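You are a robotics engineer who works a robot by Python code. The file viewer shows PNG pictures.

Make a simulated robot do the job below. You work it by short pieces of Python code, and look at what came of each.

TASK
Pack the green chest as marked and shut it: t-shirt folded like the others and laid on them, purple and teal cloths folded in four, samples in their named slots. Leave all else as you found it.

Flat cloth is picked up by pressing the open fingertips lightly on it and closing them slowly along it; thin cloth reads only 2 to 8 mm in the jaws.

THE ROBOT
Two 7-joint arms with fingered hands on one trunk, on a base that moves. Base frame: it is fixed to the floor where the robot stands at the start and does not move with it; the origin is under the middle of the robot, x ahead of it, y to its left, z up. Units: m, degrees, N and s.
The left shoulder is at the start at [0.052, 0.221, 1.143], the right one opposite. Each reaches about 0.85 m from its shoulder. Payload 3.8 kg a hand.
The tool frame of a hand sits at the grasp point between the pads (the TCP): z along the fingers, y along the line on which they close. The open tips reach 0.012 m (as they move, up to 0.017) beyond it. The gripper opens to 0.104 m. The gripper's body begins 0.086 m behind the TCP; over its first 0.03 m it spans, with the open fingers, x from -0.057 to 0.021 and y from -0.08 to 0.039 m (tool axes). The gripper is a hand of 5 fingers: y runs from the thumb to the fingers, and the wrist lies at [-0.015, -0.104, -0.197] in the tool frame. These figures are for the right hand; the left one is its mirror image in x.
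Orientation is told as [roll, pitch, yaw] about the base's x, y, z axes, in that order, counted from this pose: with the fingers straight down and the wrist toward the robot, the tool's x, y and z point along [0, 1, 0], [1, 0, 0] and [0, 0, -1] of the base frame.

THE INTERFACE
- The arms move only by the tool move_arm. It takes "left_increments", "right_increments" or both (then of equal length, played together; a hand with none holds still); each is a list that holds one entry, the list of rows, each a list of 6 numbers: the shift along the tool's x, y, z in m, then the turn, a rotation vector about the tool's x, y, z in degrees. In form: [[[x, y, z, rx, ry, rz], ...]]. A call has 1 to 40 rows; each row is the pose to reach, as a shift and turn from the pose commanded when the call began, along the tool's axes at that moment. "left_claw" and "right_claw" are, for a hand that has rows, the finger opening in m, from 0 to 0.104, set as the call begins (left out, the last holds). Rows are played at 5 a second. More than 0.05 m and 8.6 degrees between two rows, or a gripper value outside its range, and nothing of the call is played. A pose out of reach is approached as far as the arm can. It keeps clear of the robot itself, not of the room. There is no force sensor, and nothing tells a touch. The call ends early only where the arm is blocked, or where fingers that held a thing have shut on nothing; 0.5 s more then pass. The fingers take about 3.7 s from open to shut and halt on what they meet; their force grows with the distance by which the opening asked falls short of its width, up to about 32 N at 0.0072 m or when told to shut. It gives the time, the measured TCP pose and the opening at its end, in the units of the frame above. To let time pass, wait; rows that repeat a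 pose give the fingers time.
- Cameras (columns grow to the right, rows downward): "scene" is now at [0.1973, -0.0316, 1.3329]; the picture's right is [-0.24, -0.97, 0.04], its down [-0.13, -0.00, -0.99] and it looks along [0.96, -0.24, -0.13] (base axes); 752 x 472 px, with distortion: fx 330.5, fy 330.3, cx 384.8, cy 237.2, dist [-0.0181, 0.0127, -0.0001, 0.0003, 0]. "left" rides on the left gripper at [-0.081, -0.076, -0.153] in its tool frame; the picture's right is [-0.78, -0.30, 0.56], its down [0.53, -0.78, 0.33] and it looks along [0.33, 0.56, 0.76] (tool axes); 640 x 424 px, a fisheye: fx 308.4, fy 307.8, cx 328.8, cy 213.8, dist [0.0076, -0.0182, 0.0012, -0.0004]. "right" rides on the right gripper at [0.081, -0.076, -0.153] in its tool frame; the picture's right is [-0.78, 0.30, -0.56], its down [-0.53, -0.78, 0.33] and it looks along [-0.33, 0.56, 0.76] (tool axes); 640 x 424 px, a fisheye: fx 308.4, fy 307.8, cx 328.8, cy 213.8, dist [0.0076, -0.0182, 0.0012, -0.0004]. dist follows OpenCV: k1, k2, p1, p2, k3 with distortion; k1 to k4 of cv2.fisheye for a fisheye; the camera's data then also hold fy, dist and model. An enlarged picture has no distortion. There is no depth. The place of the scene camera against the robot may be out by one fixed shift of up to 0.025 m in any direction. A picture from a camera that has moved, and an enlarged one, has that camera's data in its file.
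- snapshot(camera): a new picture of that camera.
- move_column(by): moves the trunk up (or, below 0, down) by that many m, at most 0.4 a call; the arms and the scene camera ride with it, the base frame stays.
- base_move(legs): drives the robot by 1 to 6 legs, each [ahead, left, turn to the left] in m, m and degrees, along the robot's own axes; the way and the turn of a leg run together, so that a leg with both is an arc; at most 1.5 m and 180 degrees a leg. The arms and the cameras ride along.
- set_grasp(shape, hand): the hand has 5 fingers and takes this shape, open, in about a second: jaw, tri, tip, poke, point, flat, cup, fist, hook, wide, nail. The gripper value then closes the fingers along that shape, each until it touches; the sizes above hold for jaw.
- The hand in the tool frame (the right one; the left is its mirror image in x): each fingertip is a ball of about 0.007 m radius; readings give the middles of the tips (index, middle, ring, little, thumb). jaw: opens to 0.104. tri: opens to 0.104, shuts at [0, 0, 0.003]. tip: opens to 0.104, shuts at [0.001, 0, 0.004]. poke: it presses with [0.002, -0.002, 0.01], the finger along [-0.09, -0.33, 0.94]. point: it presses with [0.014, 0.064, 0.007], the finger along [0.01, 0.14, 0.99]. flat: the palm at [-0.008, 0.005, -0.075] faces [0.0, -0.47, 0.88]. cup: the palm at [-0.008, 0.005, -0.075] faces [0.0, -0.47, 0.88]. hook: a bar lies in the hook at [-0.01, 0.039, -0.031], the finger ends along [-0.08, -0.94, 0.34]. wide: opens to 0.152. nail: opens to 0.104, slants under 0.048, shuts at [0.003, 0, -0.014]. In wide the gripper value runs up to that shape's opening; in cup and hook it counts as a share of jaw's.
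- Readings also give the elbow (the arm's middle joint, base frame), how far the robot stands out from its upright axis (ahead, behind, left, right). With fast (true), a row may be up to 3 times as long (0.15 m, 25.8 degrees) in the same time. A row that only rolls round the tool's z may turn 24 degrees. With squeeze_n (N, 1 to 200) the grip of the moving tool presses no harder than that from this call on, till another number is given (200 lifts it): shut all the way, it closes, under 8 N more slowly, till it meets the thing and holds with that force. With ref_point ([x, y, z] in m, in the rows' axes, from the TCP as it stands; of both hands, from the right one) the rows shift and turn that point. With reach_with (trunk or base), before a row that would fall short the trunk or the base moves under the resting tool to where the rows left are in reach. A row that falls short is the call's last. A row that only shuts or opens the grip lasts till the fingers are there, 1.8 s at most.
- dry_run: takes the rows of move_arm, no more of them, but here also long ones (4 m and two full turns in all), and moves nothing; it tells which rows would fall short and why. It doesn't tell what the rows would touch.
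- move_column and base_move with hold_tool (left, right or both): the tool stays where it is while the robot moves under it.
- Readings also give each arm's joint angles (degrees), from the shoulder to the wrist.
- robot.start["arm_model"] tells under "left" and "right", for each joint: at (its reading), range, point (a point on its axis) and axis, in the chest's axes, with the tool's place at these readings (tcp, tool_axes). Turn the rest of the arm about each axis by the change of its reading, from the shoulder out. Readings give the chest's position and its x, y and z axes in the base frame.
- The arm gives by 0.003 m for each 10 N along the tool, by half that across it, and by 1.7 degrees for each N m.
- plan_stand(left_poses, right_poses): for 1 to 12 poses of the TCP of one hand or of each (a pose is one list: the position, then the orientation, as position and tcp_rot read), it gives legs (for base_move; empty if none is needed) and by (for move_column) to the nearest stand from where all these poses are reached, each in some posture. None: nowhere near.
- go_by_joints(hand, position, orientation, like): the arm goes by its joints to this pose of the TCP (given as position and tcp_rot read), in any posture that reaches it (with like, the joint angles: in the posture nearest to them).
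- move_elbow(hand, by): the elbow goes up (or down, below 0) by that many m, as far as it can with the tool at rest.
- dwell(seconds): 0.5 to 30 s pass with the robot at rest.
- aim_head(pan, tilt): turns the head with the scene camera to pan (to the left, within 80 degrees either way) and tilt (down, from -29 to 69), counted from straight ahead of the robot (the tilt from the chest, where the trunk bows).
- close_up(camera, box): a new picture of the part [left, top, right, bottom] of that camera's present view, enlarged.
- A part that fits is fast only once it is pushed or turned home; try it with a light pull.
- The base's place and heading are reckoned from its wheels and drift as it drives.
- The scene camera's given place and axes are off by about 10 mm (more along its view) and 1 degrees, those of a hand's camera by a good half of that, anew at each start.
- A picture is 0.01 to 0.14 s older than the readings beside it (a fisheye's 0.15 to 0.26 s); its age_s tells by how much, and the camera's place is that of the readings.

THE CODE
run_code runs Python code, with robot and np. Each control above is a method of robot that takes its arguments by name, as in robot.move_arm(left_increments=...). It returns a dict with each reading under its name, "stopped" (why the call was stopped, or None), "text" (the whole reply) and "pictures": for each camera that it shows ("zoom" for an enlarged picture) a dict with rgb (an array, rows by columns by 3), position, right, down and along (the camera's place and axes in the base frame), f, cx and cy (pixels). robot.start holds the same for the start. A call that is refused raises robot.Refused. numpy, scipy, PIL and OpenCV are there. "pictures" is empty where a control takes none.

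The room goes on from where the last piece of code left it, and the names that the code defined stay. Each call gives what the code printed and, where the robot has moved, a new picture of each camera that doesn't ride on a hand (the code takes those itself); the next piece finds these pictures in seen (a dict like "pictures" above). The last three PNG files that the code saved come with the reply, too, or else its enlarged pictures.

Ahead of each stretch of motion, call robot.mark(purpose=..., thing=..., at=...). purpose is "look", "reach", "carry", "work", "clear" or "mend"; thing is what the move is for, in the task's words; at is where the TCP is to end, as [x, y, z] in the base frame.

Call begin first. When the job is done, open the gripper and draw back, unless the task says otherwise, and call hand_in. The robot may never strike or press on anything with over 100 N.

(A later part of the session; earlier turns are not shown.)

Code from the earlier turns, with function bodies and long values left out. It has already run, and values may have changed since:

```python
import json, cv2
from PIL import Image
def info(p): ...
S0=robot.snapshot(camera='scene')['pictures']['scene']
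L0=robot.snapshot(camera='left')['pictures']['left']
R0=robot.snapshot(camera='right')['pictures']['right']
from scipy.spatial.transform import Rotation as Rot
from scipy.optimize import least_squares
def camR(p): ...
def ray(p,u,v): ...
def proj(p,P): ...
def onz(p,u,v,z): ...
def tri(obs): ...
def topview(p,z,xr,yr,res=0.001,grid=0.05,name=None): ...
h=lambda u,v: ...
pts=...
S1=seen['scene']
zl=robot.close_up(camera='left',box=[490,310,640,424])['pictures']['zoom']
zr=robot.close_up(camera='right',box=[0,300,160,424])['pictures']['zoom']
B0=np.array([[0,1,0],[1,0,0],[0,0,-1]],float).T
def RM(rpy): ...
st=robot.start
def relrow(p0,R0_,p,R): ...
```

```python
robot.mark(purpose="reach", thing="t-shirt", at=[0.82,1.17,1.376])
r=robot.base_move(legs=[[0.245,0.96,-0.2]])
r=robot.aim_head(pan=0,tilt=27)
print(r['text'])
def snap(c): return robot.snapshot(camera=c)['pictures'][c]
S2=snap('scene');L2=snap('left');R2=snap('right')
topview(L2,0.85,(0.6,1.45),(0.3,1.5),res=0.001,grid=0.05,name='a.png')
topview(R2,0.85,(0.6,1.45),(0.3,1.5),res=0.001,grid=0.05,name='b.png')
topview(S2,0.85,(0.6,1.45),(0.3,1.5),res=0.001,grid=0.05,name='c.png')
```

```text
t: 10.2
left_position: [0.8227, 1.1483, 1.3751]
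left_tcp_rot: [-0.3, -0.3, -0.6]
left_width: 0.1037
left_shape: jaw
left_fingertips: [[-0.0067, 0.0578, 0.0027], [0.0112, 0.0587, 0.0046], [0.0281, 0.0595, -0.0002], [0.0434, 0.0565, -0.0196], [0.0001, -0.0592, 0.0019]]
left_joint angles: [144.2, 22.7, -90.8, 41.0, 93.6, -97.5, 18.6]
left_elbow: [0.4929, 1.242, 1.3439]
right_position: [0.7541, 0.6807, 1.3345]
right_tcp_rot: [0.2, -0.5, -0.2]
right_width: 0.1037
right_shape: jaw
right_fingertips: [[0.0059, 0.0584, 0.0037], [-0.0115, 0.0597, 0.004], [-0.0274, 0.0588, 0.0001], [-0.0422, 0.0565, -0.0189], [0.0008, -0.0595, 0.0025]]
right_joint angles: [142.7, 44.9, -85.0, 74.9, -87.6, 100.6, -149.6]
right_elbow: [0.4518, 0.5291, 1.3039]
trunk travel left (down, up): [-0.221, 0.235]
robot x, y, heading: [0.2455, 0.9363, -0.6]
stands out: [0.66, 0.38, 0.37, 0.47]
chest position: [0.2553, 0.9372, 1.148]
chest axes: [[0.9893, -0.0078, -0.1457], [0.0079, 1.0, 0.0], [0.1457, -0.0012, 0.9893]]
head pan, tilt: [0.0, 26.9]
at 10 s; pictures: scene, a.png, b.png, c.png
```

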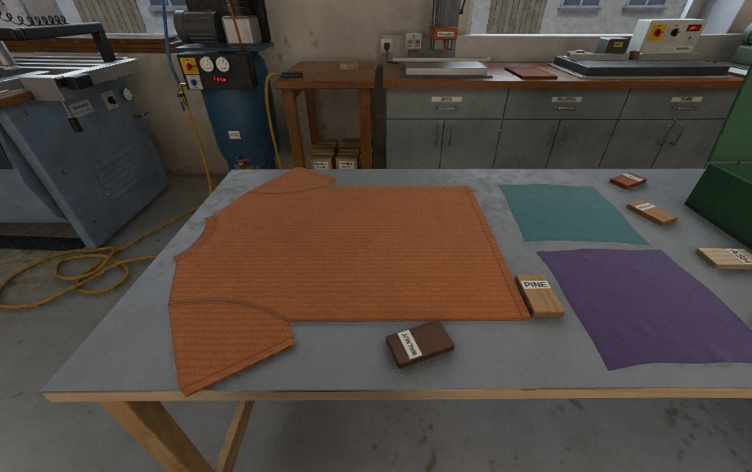

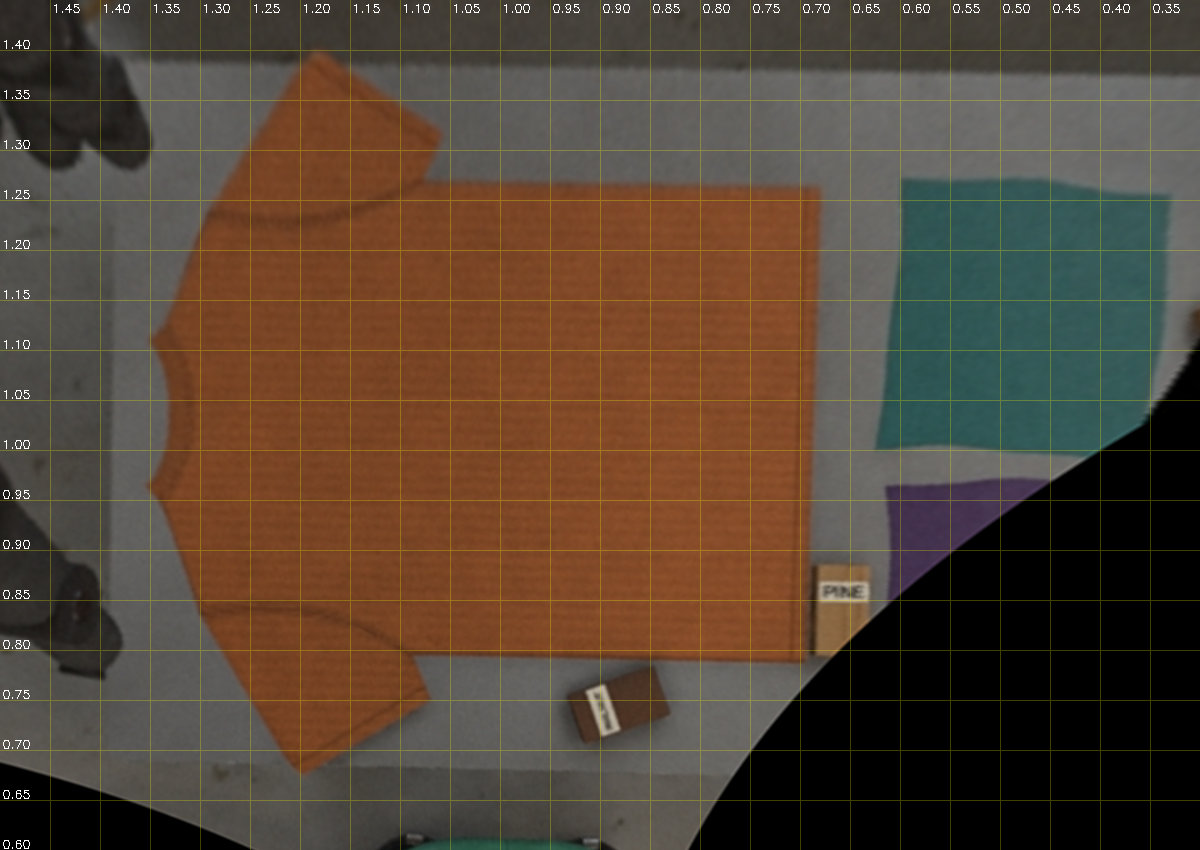

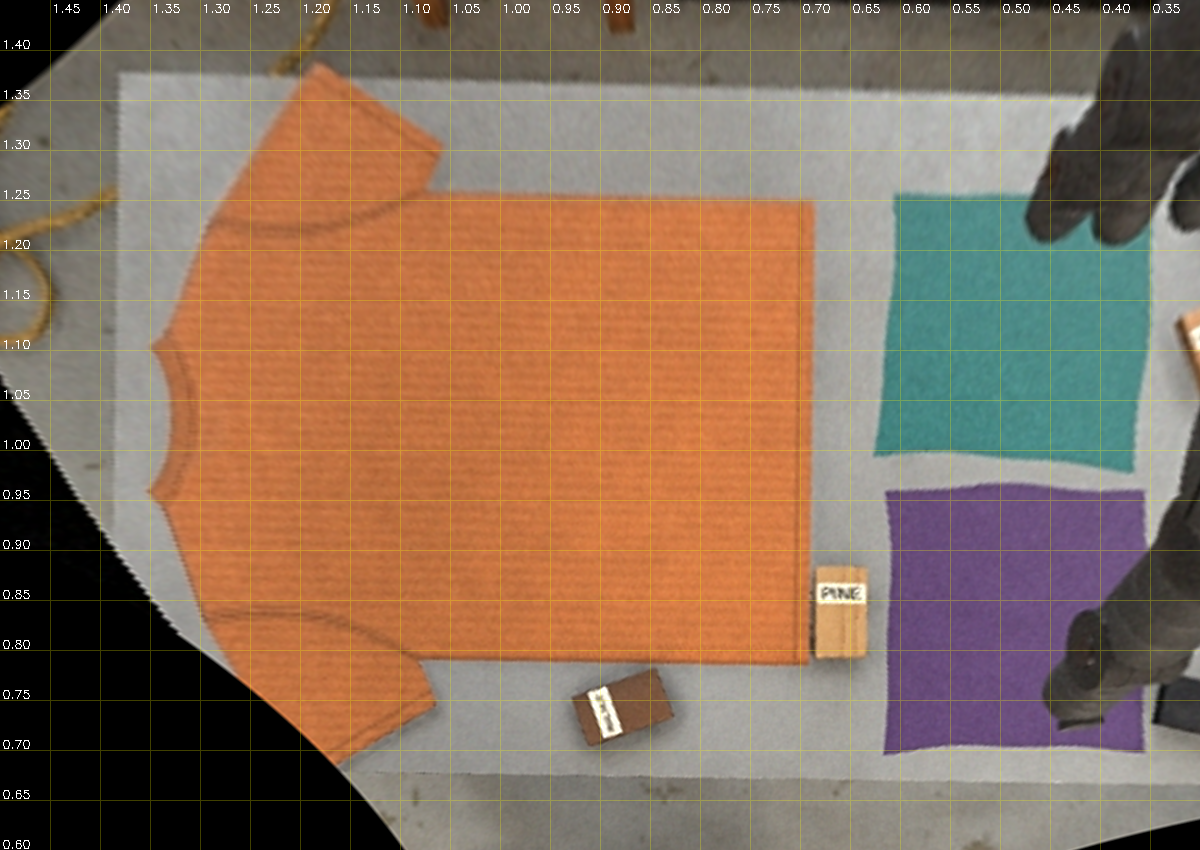

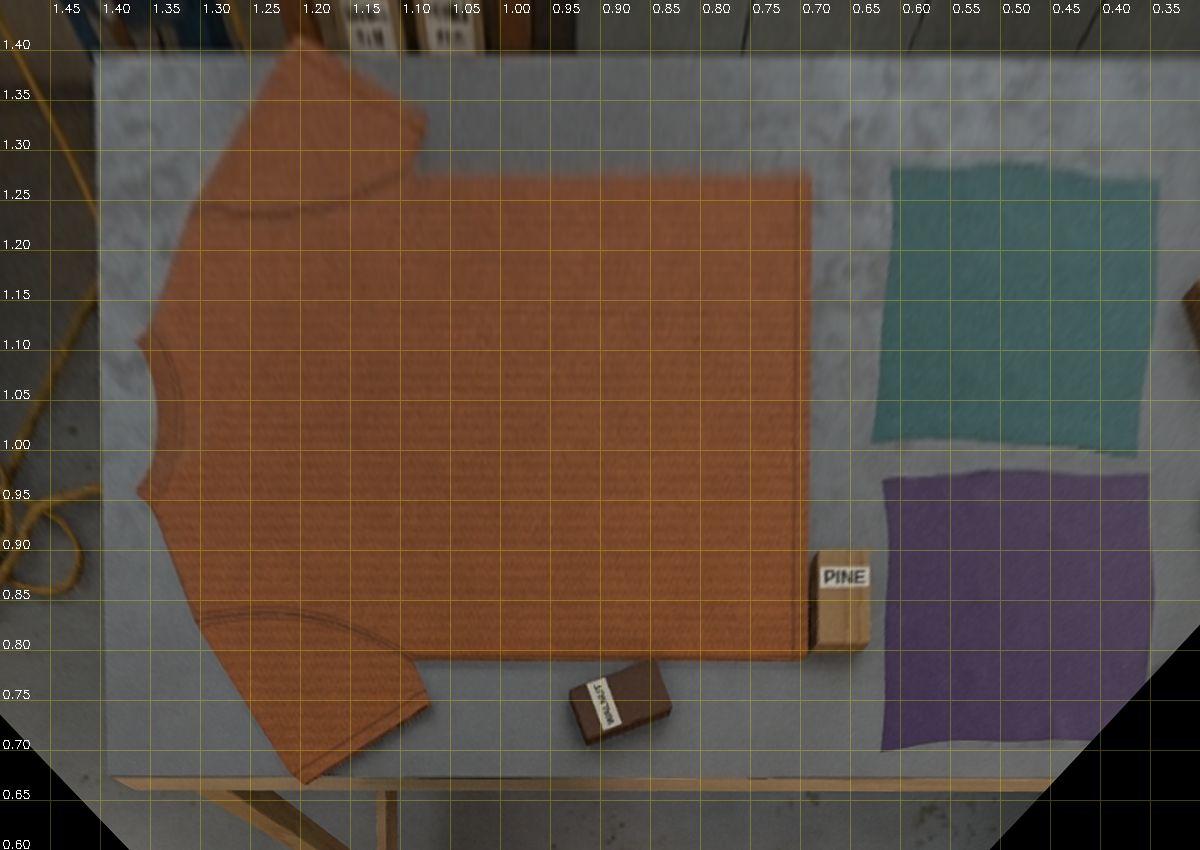

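```python
def patch(p,P,half=0.03,res=0.001):
    n=int(half/res); a=np.arange(n,-n-1,-1)*res
    X,Y=np.meshgrid(P[0]+a,P[1]+a,indexing='ij'); uv=proj(p,np.stack([X,Y,np.full_like(X,P[2])],-1)).astype(np.float32)
    H,W=p['rgb'].shape[:2]
    if uv[...,0].min()<0 or uv[...,1].min()<0 or uv[...,0].max()>W-1 or uv[...,1].max()>H-1: return None
    im=cv2.remap(np.ascontiguousarray(p['rgb']),uv[...,0],uv[...,1],cv2.INTER_CUBIC).astype(np.float32)
    return im
def chrom(im):
    im=cv2.GaussianBlur(im,(0,0),1.5)
    l=np.log(im+8); f=np.stack([l[...,0]-l[...,1],l[...,2]-l[...,1],0.5*l.mean(-1)],-1); return f.astype(np.float32)
def match(pref,Pref,p,Pg,half=0.025,srch=0.03):
    a=patch(pref,Pref,half); b=patch(p,Pg,half+srch)
    if a is None or b is None: return None
    m=cv2.matchTemplate(chrom(b),chrom(a),cv2.TM_CCOEFF_NORMED)
    i,j=np.unravel_index(m.argmax(),m.shape)
    if i in(0,m.shape[0]-1) or j in(0,m.shape[1]-1): return None
    di=0.5*(m[i-1,j]-m[i+1,j])/(m[i-1,j]-2*m[i,j]+m[i+1,j]); dj=0.5*(m[i,j-1]-m[i,j+1])/(m[i,j-1]-2*m[i,j]+m[i,j+1])
    c=(m.shape[0]-1)/2
    Q=np.array([Pg[0]-(i+di-c)*0.001,Pg[1]-(j+dj-c)*0.001,Pg[2]])
    return proj(p,Q),float(m.max()),Q
# points as read in R2's top view (z 0.85)
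P2={'sh_hemN':(0.787,0.694),'sh_hemF':(1.247,0.688),'slF1':(1.385,1.185),'slF2':(1.305,1.06),'col1':(1.107,1.347),'col2':(0.958,1.352),'slN2':(0.745,1.066),
'tFL':(1.256,0.606),'tNL':(0.993,0.626),'tNR':(0.978,0.368),'pFL':(0.958,0.615),'pFR':(0.958,0.357),'pNL':(0.696,0.616),'pNR':(0.698,0.357),'tabFL':(1.378,1.383)}
views={'L0':(L0,'L',0),'R0':(R0,'R',0),'S0':(S0,'S',0),'S1':(S1,'S',0),'L2':(L2,'L',1),'R2':(R2,'R',1),'S2':(S2,'S',1)}
OBS=[]
for k,(x,y) in P2.items():
    Pr=np.array([x,y,0.85]); OBS.append((k,'R2',proj(R2,Pr))); s=k+': '
    for vn,(p,c,stn) in views.items():
        if vn=='R2': continue
        g=Pr+np.array([0.008,(-0.04 if stn==0 else 0)+(0.012 if c=='S' else 0),0])
        m=match(R2,Pr,p,g,half=0.02,srch=0.028)
        if m and m[1]>0.85: OBS.append((k,vn,m[0])); s+=f'{vn} {np.round((m[2]-Pr)[:2]*1000)} {m[1]:.2f}; '
    print(s)
```

```text
sh_hemN: S0 [ -3. -17.] 0.90; S1 [-7. -4.] 0.91; S2 [5. 1.] 0.96; 
sh_hemF: L2 [13. -6.] 1.00; S2 [26.  3.] 0.99; 
slF1: 
slF2: L2 [12.  2.] 0.99; S2 [26. 14.] 0.98; 
col1: L2 [7. 1.] 0.99; S2 [ 6. 15.] 0.99; 
col2: L2 [5. 1.] 0.99; S2 [ 0. 12.] 0.99; 
slN2: L0 [  2. -48.] 0.97; S0 [-14.  -5.] 0.95; L2 [5. 7.] 0.99; S2 [-2.  5.] 0.98; 
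tFL: S0 [33. -1.] 0.96; L2 [15. -7.] 1.00; S2 [27.  3.] 0.97; 
tNL: L0 [  9. -42.] 0.99; S0 [  7. -12.] 0.95; S1 [ 0. -4.] 0.96; L2 [ 6. -2.] 0.99; S2 [13.  3.] 0.99; 
tNR: L0 [ 10. -45.] 0.99; R0 [  1. -49.] 0.99; S0 [ 11. -26.] 0.97; S1 [ -2. -19.] 0.97; S2 [16. -4.] 0.98; 
pFL: L0 [  7. -43.] 0.99; R0 [  1. -43.] 0.98; S0 [  8. -15.] 0.98; S1 [ 1. -7.] 0.97; L2 [ 5. -0.] 0.99; S2 [13.  3.] 0.99; 
pFR: L0 [  9. -46.] 1.00; R0 [  0. -50.] 0.99; S0 [ 10. -28.] 0.98; S1 [ -3. -21.] 0.98; S2 [16. -5.] 0.99; 
pNL: S0 [ -7. -25.] 0.98; S1 [-13. -14.] 0.98; S2 [3. 3.] 1.00; 
pNR: L0 [  4. -45.] 1.00; R0 [ -3. -49.] 0.99; S0 [ -4. -32.] 0.98; S1 [-13. -24.] 0.98; 
tabFL:
at 10 s; pictures: none, as the robot has not moved
```

```python
CAL={'L':np.zeros(6),'R':np.zeros(6),'S':np.zeros(6)}
def corr(p,c,odo=None):
    q=dict(p); Rm=camR(p); U,_,Vt=np.linalg.svd(Rm); Rm=U@Vt
    pos=np.array(p['position'])+Rm@c[:3]; Rm=Rm@Rot.from_rotvec(c[3:6]).as_matrix()
    if odo is not None:
        ctr,o=odo; Rz=Rot.from_rotvec([0,0,o[2]]).as_matrix(); pos=Rz@(pos-ctr)+ctr+np.array([o[0],o[1],0]); Rm=Rz@Rm
    q['position']=pos;q['right'],q['down'],q['along']=Rm.T; return q
extra=[]
for k in ['chest NL top','chest FL top','chest FR top']:
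    for (p,u,v),vn in zip(pts[k],['L0','R0','S0']): extra.append((k,vn,np.array([u,v])))
def bundle(OBS,views,zinit=0.85,verbose=True):
    names=sorted({o[0] for o in OBS if sum(q[0]==o[0] for q in OBS)>1}); OB=[o for o in OBS if o[0] in names]
    P0=[]
    for n in names:
        ob=[(views[o[1]][0],*o[2]) for o in OB if o[0]==n]
        P0.append(tri(ob)[0] if n.startswith('chest') else onz(*ob[0],zinit))
    x0=np.r_[np.zeros(18),np.zeros(3),zinit,np.ravel(P0)]
    def res(x):
        cal={'L':x[0:6],'R':x[6:12],'S':x[12:18]}; P=x[22:].reshape(-1,3); out=[]
        V={vn:corr(p,cal[c],(np.zeros(3),x[18:21]) if s==0 else None) for vn,(p,c,s) in views.items()}
        for n,vn,uv in OB: out+=list((proj(V[vn],P[names.index(n)])-uv)/(1.2 if n.startswith('chest') else 0.35))
        for i,n in enumerate(names):
            if not n.startswith('chest'): out.append((P[i,2]-x[21]-(0.004 if n[0] in 'sc' else 0.001))/0.001)
        for c,(st_,sr) in {'L':(0.0035,0.006),'R':(0.0035,0.006),'S':(0.009,0.011)}.items():
            out+=list(cal[c][:3]/st_)+list(cal[c][3:]/sr)
        return np.array(out)
    s=least_squares(res,x0,loss='soft_l1',x_scale=0.01)
    cov=np.linalg.inv(s.jac.T@s.jac)
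    if verbose:
        print('rms',np.sqrt(np.mean(s.fun**2)),'z',s.x[21],np.sqrt(cov[21,21]),'odo',s.x[18:21])
        for i,c in enumerate('LRS'): print(c,s.x[6*i:6*i+3],np.degrees(s.x[6*i+3:6*i+6]))
    return s,dict(zip(names,s.x[22:].reshape(-1,3)))
s,PP=bundle(OBS+extra,views)
for k,v in PP.items(): print(k,v)
```

```text
rms 0.7083638010712868 z 0.8098499802313831 0.006724004671151958 odo [-0.0064 -0.0014 -0.0086]
L [ 0.0026 -0.0067 -0.0012] [-1.2924 -0.3222 -0.1718]
R [ 0.0029  0.0048 -0.0021] [ 0.1957  0.355  -0.5922]
S [ 0.002   0.0133 -0.0005] [-0.9587  0.3532  0.1972]
chest FL top [1.1818 0.1156 0.9245]
chest FR top [ 1.1702 -0.4705  0.9245]
chest NL top [0.6966 0.1203 0.9262]
col1 [1.1225 1.3696 0.8138]
col2 [0.9647 1.3732 0.8145]
pFL [0.9772 0.5965 0.8108]
pFR [0.9797 0.3187 0.8105]
pNL [0.6964 0.5964 0.8111]
pNR [0.7003 0.3195 0.8113]
sh_hemF [1.2811 0.6764 0.8136]
sh_hemN [0.7914 0.6791 0.8138]
slF2 [1.3365 1.0711 0.814 ]
slN2 [0.7437 1.0733 0.8132]
tFL [1.2952 0.5889 0.8107]
tNL [1.0131 0.6089 0.8111]
tNR [1.0006 0.3312 0.8107]
at 10 s; pictures: none, as the robot has not moved
```

```python
ims=[topview(p,0.0,(0.2,1.3),(-0.4,1.4),res=0.003,grid=0) for p in (L0,R0,S0,L2,R2,S1)]
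def stretch(im):
    g=im.astype(np.float32).mean(-1); g=g/(cv2.GaussianBlur(g,(0,0),15)+1); return np.clip((g-1)*600+128,0,255).astype(np.uint8)
ims=[stretch(i) for i in ims]
Image.fromarray(np.vstack([np.hstack(ims[0:2]),np.hstack(ims[2:4]),np.hstack(ims[4:6])])).save('a.png')
Image.fromarray(np.hstack([L2['rgb'],R2['rgb']])).save('b.png')
```

```text
at 10 s; pictures: a.png, b.png
```

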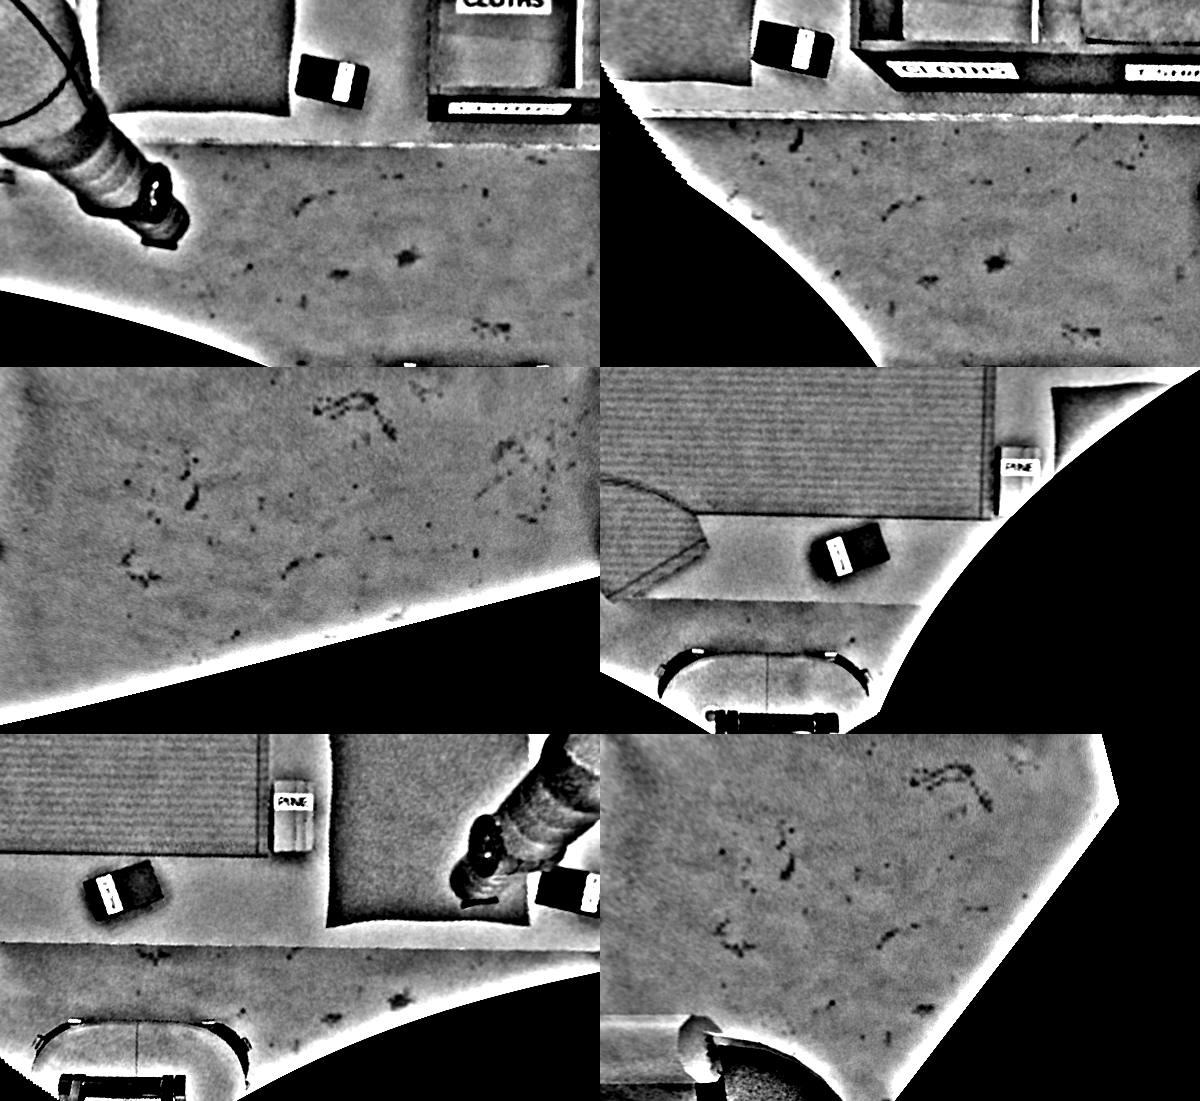

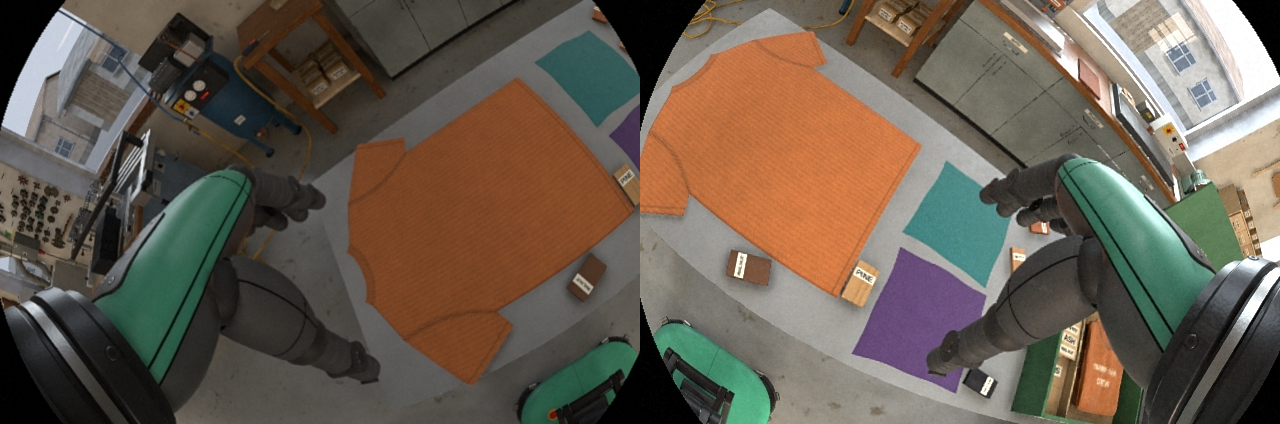

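```python
def gpatch(p,P,half,res):
    a=patch(p,P,half,res)
    if a is None: return None
    g=a.mean(-1); return (cv2.GaussianBlur(g,(0,0),1)/(cv2.GaussianBlur(g,(0,0),8)+1)).astype(np.float32)
def gmatch(pref,Pref,p,Pg,half=0.06,srch=0.07,res=0.003):
    a=gpatch(pref,Pref,half,res); b=gpatch(p,Pg,half+srch,res)
    if a is None or b is None: return None
    m=cv2.matchTemplate(b,a,cv2.TM_CCOEFF_NORMED)
    i,j=np.unravel_index(m.argmax(),m.shape)
    if i in(0,m.shape[0]-1) or j in(0,m.shape[1]-1): return None
    di=0.5*(m[i-1,j]-m[i+1,j])/(m[i-1,j]-2*m[i,j]+m[i+1,j]); dj=0.5*(m[i,j-1]-m[i,j+1])/(m[i,j-1]-2*m[i,j]+m[i,j+1])
    c=(m.shape[0]-1)/2
    Q=np.array([Pg[0]-(i+di-c)*res,Pg[1]-(j+dj-c)*res,Pg[2]])
    return proj(p,Q),float(m.max()),Q
FO=[]
for i,(c,r_) in enumerate([(395,262),(328,279),(292,209),(473,198),(482,333),(382,182),(237,273),(530,160),(197,140)]):
    Pr=np.array([1.3-r_*0.003,1.4-c*0.003,0]); FO.append((f'f{i}','R0',proj(R0,Pr))); s=f'f{i} {Pr}: '
    for vn,(p,cc,stn) in views.items():
        if vn=='R0': continue
        m=gmatch(R0,Pr,p,Pr,half=0.05,srch=0.06)
        if m and m[1]>0.65: FO.append((f'f{i}',vn,m[0])); s+=f'{vn} {np.round((m[2]-Pr)[:2]*1000)} {m[1]:.2f}; '
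    print(s)
def bundle(OBS,views,zinit=0.83,verbose=True):
    names=sorted({o[0] for o in OBS if sum(q[0]==o[0] for q in OBS)>1}); OB=[o for o in OBS if o[0] in names]
    P0=[]
    for n in names:
        ob=[(views[o[1]][0],*o[2]) for o in OB if o[0]==n]
        P0.append(tri(ob)[0] if n.startswith('chest') else onz(*ob[0],0 if n[0]=='f' else zinit))
    x0=np.r_[np.zeros(18),np.zeros(3),zinit,np.ravel(P0)]
    def res(x):
        cal={'L':x[0:6],'R':x[6:12],'S':x[12:18]}; P=x[22:].reshape(-1,3); out=[]
        V={vn:corr(p,cal[c],(np.zeros(3),x[18:21]) if s==0 else None) for vn,(p,c,s) in views.items()}
        for n,vn,uv in OB: out+=list((proj(V[vn],P[names.index(n)])-uv)/(1.2 if n.startswith('chest') else 0.35))
        for i,n in enumerate(names):
            if n[0]=='f': out.append(P[i,2]/0.002)
            elif not n.startswith('chest'): out.append((P[i,2]-x[21]-(0.004 if n[0] in 'sc' else 0.001))/0.001)
        for c,(st_,sr) in {'L':(0.0035,0.006),'R':(0.0035,0.006),'S':(0.009,0.011)}.items():
            out+=list(cal[c][:3]/st_)+list(cal[c][3:]/sr)
        return np.array(out)
    s=least_squares(res,x0,loss='soft_l1',x_scale=0.01)
    cov=np.linalg.inv(s.jac.T@s.jac)
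    if verbose:
        print('rms',np.sqrt(np.mean(s.fun**2)),'z',s.x[21],np.sqrt(cov[21,21]),'odo',s.x[18:21])
        for i,c in enumerate('LRS'): print(c,s.x[6*i:6*i+3],np.degrees(s.x[6*i+3:6*i+6]))
    return s,dict(zip(names,s.x[22:].reshape(-1,3)))
s,PP=bundle(OBS+extra+FO,views)
for k,v in PP.items(): print(k,v)
```

```text
f0 [0.514 0.215 0.   ]: L0 [ 17. -33.] 0.96; 
f1 [0.463 0.416 0.   ]: L0 [ 18. -33.] 0.93; 
f2 [0.673 0.524 0.   ]: L0 [ 18. -36.] 0.92; S0 [28.  3.] 0.93; S1 [19. 16.] 0.95; 
f3 [ 0.706 -0.019  0.   ]: L0 [ 16. -34.] 0.90; 
f4 [ 0.301 -0.046  0.   ]: L0 [ 15. -30.] 0.90; 
f5 [0.754 0.254 0.   ]: L0 [ 17. -34.] 0.86; S0 [34. -1.] 0.87; 
f6 [0.481 0.689 0.   ]: L0 [ 21. -38.] 0.90; S1 [13. 16.] 0.88; R2 [-10. -17.] 0.66; 
f7 [ 0.82 -0.19  0.  ]: S0 [42. -7.] 0.89; 
f8 [0.88  0.809 0.   ]: S0 [28. 12.] 0.93; S1 [20. 25.] 0.93; 
rms 0.6961678711367959 z 0.8034049012588177 0.0024116896042200298 odo [-0.0081 -0.0116 -0.0067]
L [ 0.0002 -0.0137  0.001 ] [-1.5388 -0.2471  0.0122]
R [0.0062 0.0023 0.0006] [ 0.0763  0.3034 -0.6262]
S [0.0022 0.015  0.0016] [-0.9458  0.3976  0.2111]
chest FL top [1.188  0.1073 0.9195]
chest FR top [ 1.1771 -0.4829  0.9197]
chest NL top [0.7007 0.1118 0.9205]
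col1 [1.1298 1.3726 0.8074]
col2 [0.9707 1.3766 0.8079]
f0 [0.5053 0.1784 0.0002]
f1 [ 0.4538  0.3794 -0.    ]
f2 [0.6633 0.4867 0.    ]
f3 [ 0.6981 -0.0548  0.0001]
f4 [ 0.2923 -0.0823  0.0003]
f5 [ 0.7448  0.2178 -0.0001]
f6 [0.4717 0.6501 0.0002]
f7 [ 0.8117 -0.2255 -0.    ]
f8 [ 0.8679  0.7699 -0.0002]
pFL [0.9826 0.5926 0.8043]
pFR [0.9853 0.3122 0.804 ]
pNL [0.6996 0.5925 0.8043]
pNR [0.7035 0.3128 0.805 ]
sh_hemF [1.2885 0.6735 0.8073]
sh_hemN [0.7954 0.6761 0.8072]
slF2 [1.3447 1.0711 0.8077]
slN2 [0.7472 1.0739 0.8071]
tFL [1.3027 0.5852 0.8044]
tNL [1.0189 0.6052 0.8046]
tNR [1.0064 0.3248 0.8042]
at 10 s; pictures: none, as the robot has not moved
```

```python
CAL={'L':s.x[0:6].copy(),'R':s.x[6:12].copy(),'S':s.x[12:18].copy()}; ODO0=(np.zeros(3),s.x[18:21].copy()); ZT=0.803
cL=lambda p:corr(p,CAL['L']); cR=lambda p:corr(p,CAL['R']); cS=lambda p:corr(p,CAL['S'])
a,b=cL(zl),cR(zr)
print(tri([(a,400,322),(b,12,240)]), tri([(a,608,303),(b,222,270)]))
print(tri([(a,312,220),(b,193,163)]), tri([(a,283,124),(b,346,106)]),tri([(a,373,102),(b,432,133)]))
print('leg',onz(cS(S1),362,257,0),onz(cS(S1),447,210,0))
topview(corr(R0,CAL['R'],ODO0),ZT+0.035,(0.62,1.3),(-0.55,0.3),res=0.0007,grid=0.05,name='a.png')
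topview(cL(L2),ZT+0.004,(0.6,1.5),(0.5,1.5),res=0.001,grid=0.05,name='b.png')
z=robot.close_up(camera='scene',box=[160,285,310,400])['pictures']['zoom'];Image.fromarray(z['rgb']).save('c.png')
```

```text
(array([0.1512, 0.0725, 0.721 ]), [0.0007, 0.0007]) (array([ 0.1558, -0.087 ,  0.7291]), [0.0008, 0.0008])
(array([0.1581, 0.0703, 0.4696]), [0.0015, 0.0015]) (array([ 0.2326, -0.0092,  0.2442]), [0.0002, 0.0002]) (array([ 0.214 , -0.1878,  0.1541]), [0.0007, 0.0007])
leg [0.7202 1.3917 0.    ] [1.3817 1.387  0.    ]
at 10 s; pictures: a.png, b.png, c.png
```

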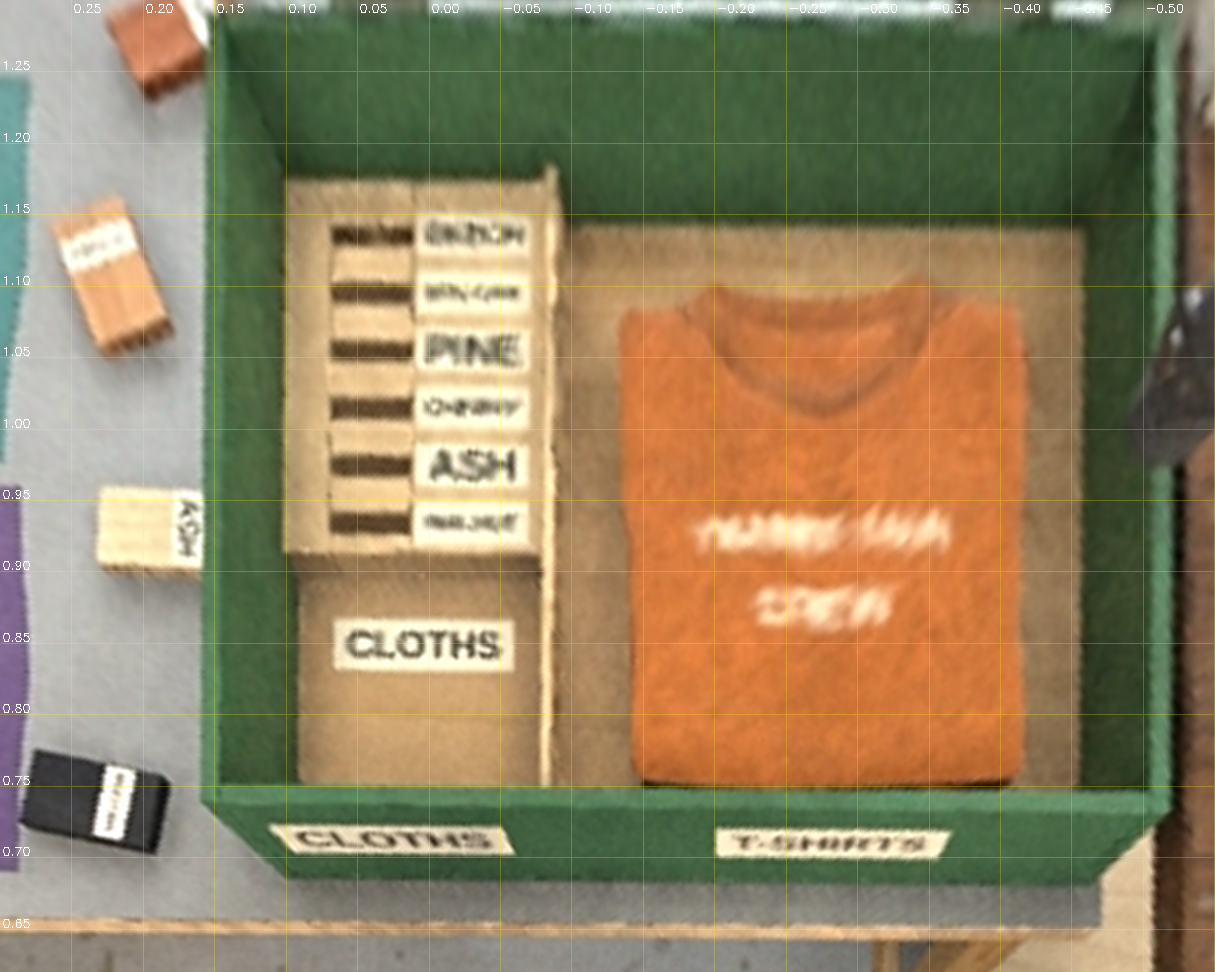

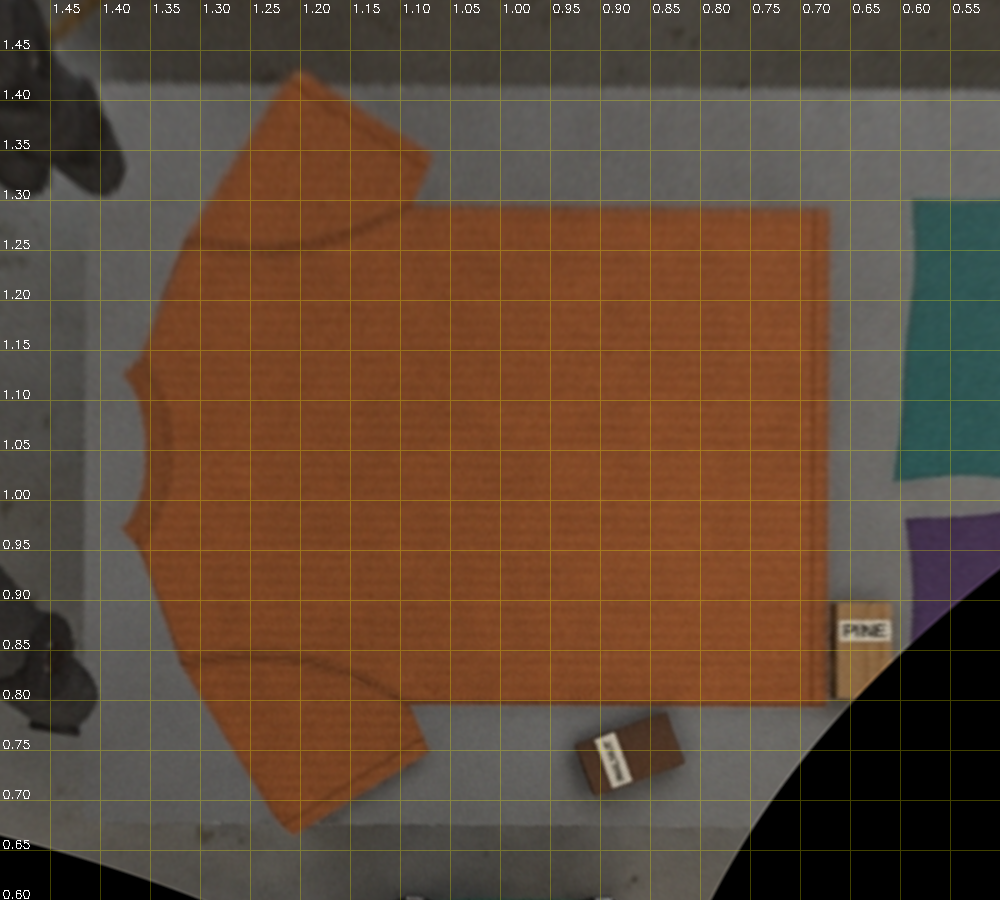

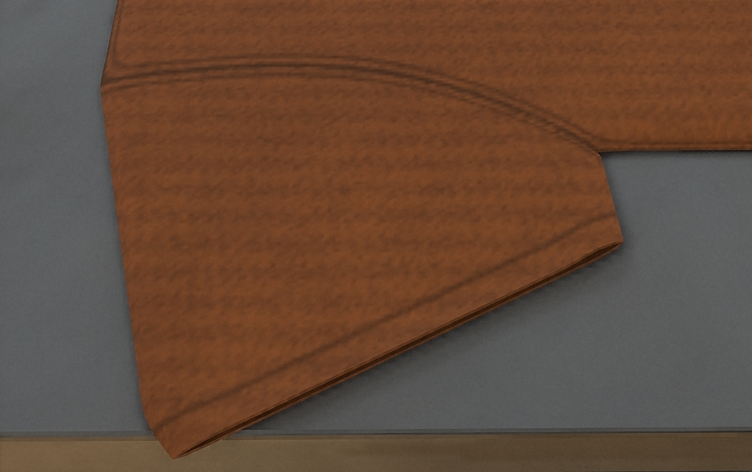

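```python
from scipy.interpolate import CubicSpline, PchipInterpolator
from scipy.spatial.transform import Slerp
ST={}; CMD={}
def upd(r):
    ST.update({k:v for k,v in r.items() if k not in('pictures','text')})
    if r.get('stopped'): print('STOPPED:',r['stopped'])
    return r
def meas(hd): return np.array(ST[hd+'_position'],float),RM(ST[hd+'_tcp_rot'])
def sync(*hs):
    for hd in hs or('left','right'): CMD[hd]=meas(hd)
def rpy(R): return Rot.from_matrix(R@B0.T).as_euler('xyz',degrees=True)
def asR(o): o=np.asarray(o,float); return o if o.shape==(3,3) else RM(o)
def show(*hs,tips=False):
    for hd in hs or('left','right'):
        p,R=meas(hd); print(hd,p,np.round(rpy(R),1),'w',ST[hd+'_width'],'err mm',np.round((p-CMD[hd][0])*1000,1),'J',ST[hd+'_joint angles'],'elb',ST[hd+'_elbow'])
        if tips: print('   tips',ST[hd+'_fingertips'])
def curve(start,wps,ts=None):
    P=np.array([start[0]]+[w[0] for w in wps],float); Rs=Rot.from_matrix([start[1]]+[asR(w[1]) for w in wps])
    if ts is None:
        d=np.maximum(np.linalg.norm(np.diff(P,axis=0),axis=1),0.25*(Rs[:-1].inv()*Rs[1:]).magnitude())+1e-6; ts=np.r_[0,np.cumsum(d)]/d.sum()
    else: ts=np.r_[0,ts]
    ts[-1]=1.0
    f=PchipInterpolator(ts,P); g=Slerp(ts,Rs)
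    return lambda u:(f(u),g(u).as_matrix())
def ease(n,a=0.25):
    t=np.linspace(0,1,401); v=np.minimum(1,np.minimum(t,1-t)/a+0.15); s_=np.r_[0,np.cumsum((v[1:]+v[:-1])/2)]; return np.clip(np.interp(np.arange(1,n+1)/n,t,s_/s_[-1]),0,1)
def mkrows(left=None,right=None,step=0.04,rstep=7.5,n=None,ts=None,lin=False):
    cs={hd:curve(CMD[hd],w,ts) for hd,w in(('left',left),('right',right)) if w}
    for m in ([n] if n else range(1,200)):
        us=np.arange(1,m+1)/m if lin else ease(m); out={}; ok=True
        for hd,c in cs.items():
            ps=[CMD[hd]]+[c(u) for u in us]; out[hd]=ps[1:]
            for a,b in zip(ps[:-1],ps[1:]):
                if np.linalg.norm(a[0]-b[0])>step or np.degrees(Rot.from_matrix(a[1].T@b[1]).magnitude())>rstep: ok=False
        if ok or n: return out
def torows(hd,ps): return [[float(x) for x in relrow(*CMD[hd],p,R)] for p,R in ps]
def dry(left=None,right=None,**kw):
    o=mkrows(left,right,**kw); k=max(1,int(np.ceil(len(list(o.values())[0])/40)))
    t=robot.dry_run(**{hd+'_increments':[torows(hd,ps[::-1][::k][::-1])] for hd,ps in o.items()})['text']
    return len(list(o.values())[0]),[l for l in t.split('\n') if 'fingertips' not in l]
def play(o,lc=None,rc=None,**kw):
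    N=len(list(o.values())[0]); r=None
    for i in range(0,N,40):
        a={hd+'_increments':[torows(hd,ps[i:i+40])] for hd,ps in o.items()}
        if lc is not None and i==0: a['left_claw']=lc
        if rc is not None and i==0: a['right_claw']=rc
        r=upd(robot.move_arm(**a,**kw))
        for hd,ps in o.items(): CMD[hd]=ps[i:i+40][-1]
        ex=[l for l in r['text'].split('\n') if l.split(':')[0] not in r and l.strip()]
        if ex: print('NOTE',ex)
        bad=[hd for hd in o if np.linalg.norm(meas(hd)[0]-CMD[hd][0])>0.012]
        if r.get('stopped') or bad:
            print('short',bad); sync(*o.keys()); raise RuntimeError('move ended early')
    return r
def go(left=None,right=None,lc=None,rc=None,step=0.04,rstep=7.5,n=None,ts=None,lin=False,hold=0,**kw):
    o=mkrows(left,right,step,rstep,n,ts,lin)
    for hd in o: o[hd]+= [o[hd][-1]]*hold
    return play(o,lc,rc,**kw)
def body(r):
    upd(r); sync(); print('base',ST['robot x, y, heading'],'chest',ST['chest position'],'bow',round(np.degrees(np.arcsin(-ST['chest axes'][0][2])),1),'travel',ST['trunk travel left (down, up)'],'out',ST['stands out']); return r
robot.mark(purpose="reach", thing="t-shirt near side", at=[0.725,1.197,0.87])
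body(robot.move_column(by=-0.12)); show()
V=[0,0,0]
print(dry(left=[([0.725,1.197,0.88],V)],right=[([0.832,0.72,0.88],V)]))
go(left=[([0.725,1.197,0.88],V)],right=[([0.832,0.72,0.88],V)],lc=0.045,rc=0.045); show(tips=True)
L3=snap('left');R3=snap('right');S3=snap('scene')
Image.fromarray(np.hstack([L3['rgb'],R3['rgb']])).save('a.png')
a=topview(cL(L3),ZT+0.004,(0.6,1.1),(0.9,1.45),res=0.0008);b=topview(cR(R3),ZT+0.004,(0.6,1.1),(0.5,1.05),res=0.0008)
Image.fromarray(np.hstack([a,b])).save('b.png')
```

```text
base [0.2455, 0.9363, -0.6] chest [0.3054, 0.9366, 1.0154] bow 18.7 travel [-0.101, 0.355] out [0.66, 0.38, 0.39, 0.48]
left [0.8205 1.1484 1.2574] [-0.4 -0.2 -0.6] w 0.1037 err mm [0. 0. 0.] J [143.7, 23.8, -53.8, 51.6, 65.0, -115.3, 21.5] elb [0.564, 1.2522, 1.175]
right [0.7523 0.6803 1.2167] [ 0.2 -0.6 -0.2] w 0.1037 err mm [0. 0. 0.] J [143.2, 44.7, -61.6, 80.2, -96.9, 115.2, -146.6] elb [0.5189, 0.527, 1.142]
(12, ['every row is in reach'])
left [0.7273 1.1977 0.8771] [0.2 0.2 0.1] w 0.0446 err mm [ 2.3  0.7 -2.9] J [106.7, 85.2, -72.9, 135.4, 71.8, -77.6, 52.1] elb [0.401, 1.4459, 1.009]
   tips [[-0.006, 0.029, 0.004], [0.0113, 0.03, 0.0042], [0.0274, 0.0296, 0.0], [0.0413, 0.0333, -0.0115], [-0.0003, -0.0308, 0.0034]]
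right [0.8328 0.7203 0.8771] [0.  0.2 0.2] w 0.0439 err mm [ 0.8  0.3 -2.9] J [112.1, 61.6, -81.6, 112.9, -112.8, 76.5, -127.9] elb [0.5041, 0.471, 1.0161]
   tips [[0.0062, 0.0302, 0.0038], [-0.0109, 0.0294, 0.0044], [-0.0264, 0.0298, 0.0], [-0.0425, 0.0327, -0.0118], [-0.0001, -0.0307, 0.003]]
at 15 s; pictures: scene, a.png, b.png
```

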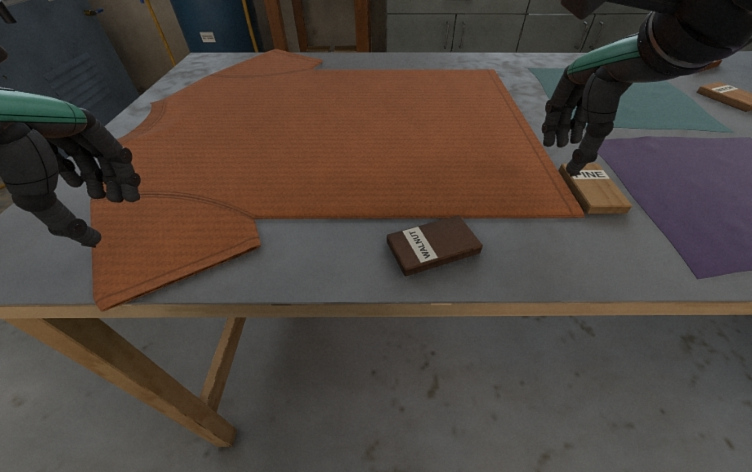

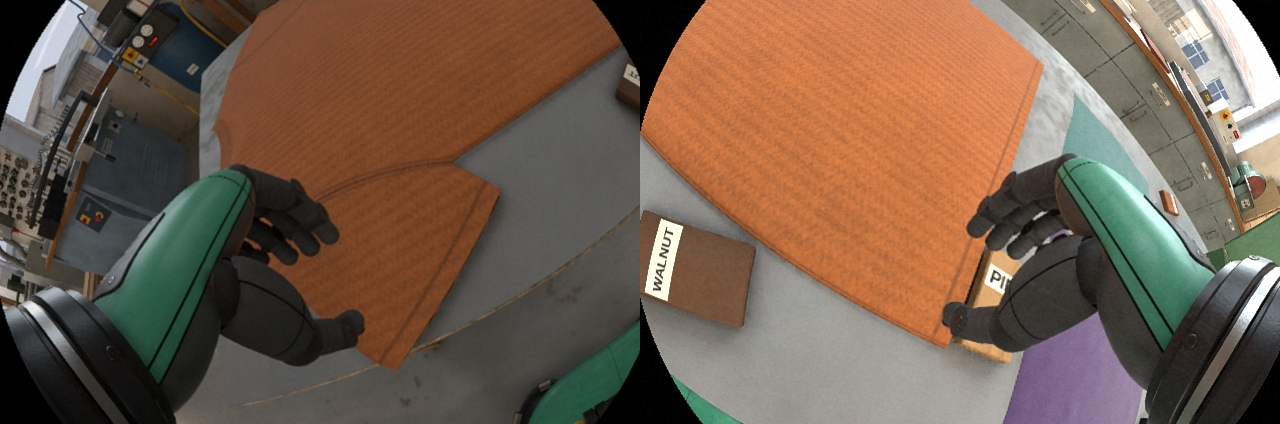

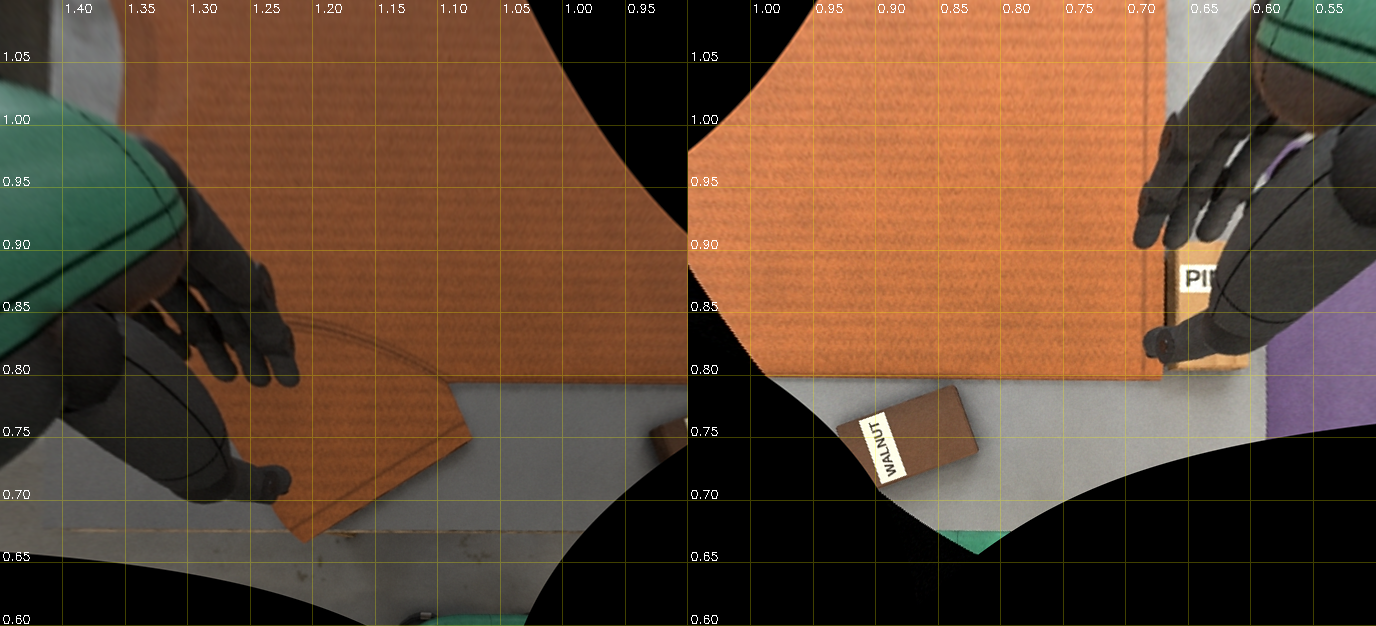

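```python
sync()
def trimatch(pa,pb,P,half=0.015,srch=0.012):
    P=np.array(P,float); m=match(pa,P,pb,P,half,srch)
    if m is None: return None
    return tri([(pa,*proj(pa,P)),(pb,*m[0])]),round(m[1],2)
for nm,pa,pb,P in [('L slN2',cL(L3),cL(L2),(0.75,1.073,0.807)),('L armpit',cL(L3),cL(L2),(0.795,1.092,0.807)),('L tip',cL(L3),cL(L2),(0.668,1.207,0.807)),
  ('R walnutlabel',cR(R3),cR(R2),(0.742,0.888,0.818)),('R hemF',cR(R3),cR(R2),(1.288,0.673,0.807)),('L/S slN2',cL(L3),cS(S3),(0.75,1.073,0.807)),('R/S walnut',cR(R3),cS(S3),(0.742,0.888,0.818)),('S/S pNL',cS(S3),cS(S2),(0.70,0.5925,0.804)),('S/R pNL',cS(S3),cR(R2),(0.70,0.5925,0.804))]:
    print(nm,trimatch(pa,pb,P))
```

```text
L slN2 ((array([0.7505, 1.0724, 0.8053]), [0.0004, 0.0004]), 0.98)
L armpit ((array([0.7971, 1.0917, 0.8034]), [0.0001, 0.0001]), 0.98)
L tip ((array([0.6681, 1.2061, 0.8089]), [0.0002, 0.0002]), 0.99)
R walnutlabel ((array([0.7411, 0.8892, 0.8141]), [0.0008, 0.0008]), 0.99)
R hemF ((array([1.2726, 0.6782, 0.8139]), [0.0016, 0.0016]), 0.98)
L/S slN2 ((array([0.7507, 1.0727, 0.8052]), [0.0, 0.0]), 0.96)
R/S walnut ((array([0.7415, 0.8881, 0.8161]), [0.0007, 0.0007]), 0.98)
S/S pNL ((array([0.7007, 0.5925, 0.8041]), [0.0007, 0.0007]), 0.99)
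S/R pNL ((array([0.7011, 0.5909, 0.8026]), [0.0001, 0.0001]), 0.99)
at 15 s; pictures: none, as the robot has not moved
```

```python
go(left=[([0.725,1.199,0.815],V)],right=[([0.832,0.72,0.815],V)],step=0.015,hold=1); show(tips=True)
def zoomtips(hd,big=False):
    box=[200,130,460,400] if hd=='left' else [190,130,450,400]
    return robot.close_up(camera=hd,box=box)['pictures']['zoom']
def look2(name='a.png'):
    a,b=zoomtips('left'),zoomtips('right'); Image.fromarray(np.hstack([a['rgb'],b['rgb']])).save(name)
look2()
```

```text
left [0.7252 1.1986 0.8163] [-0.1 -0.1  0.1] w 0.0449 err mm [ 0.2 -0.4  1.3] J [98.9, 87.7, -77.7, 137.8, 61.6, -69.1, 55.9] elb [0.3889, 1.4479, 1.0019]
   tips [[-0.006, 0.029, 0.004], [0.0113, 0.03, 0.0042], [0.0274, 0.0296, 0.0], [0.0413, 0.0333, -0.0115], [-0.0003, -0.0308, 0.0034]]
right [0.8325 0.7198 0.8172] [-0.1 -0.4 -0.3] w 0.0442 err mm [ 0.5 -0.2  2.2] J [105.7, 62.8, -84.6, 114.8, -120.6, 70.5, -123.7] elb [0.5001, 0.4679, 0.9969]
   tips [[0.0055, 0.0295, 0.0042], [-0.0109, 0.0294, 0.0044], [-0.0264, 0.0298, 0.0], [-0.0425, 0.0327, -0.0118], [-0.0001, -0.0307, 0.003]]
at 17 s; pictures: scene, a.png
```

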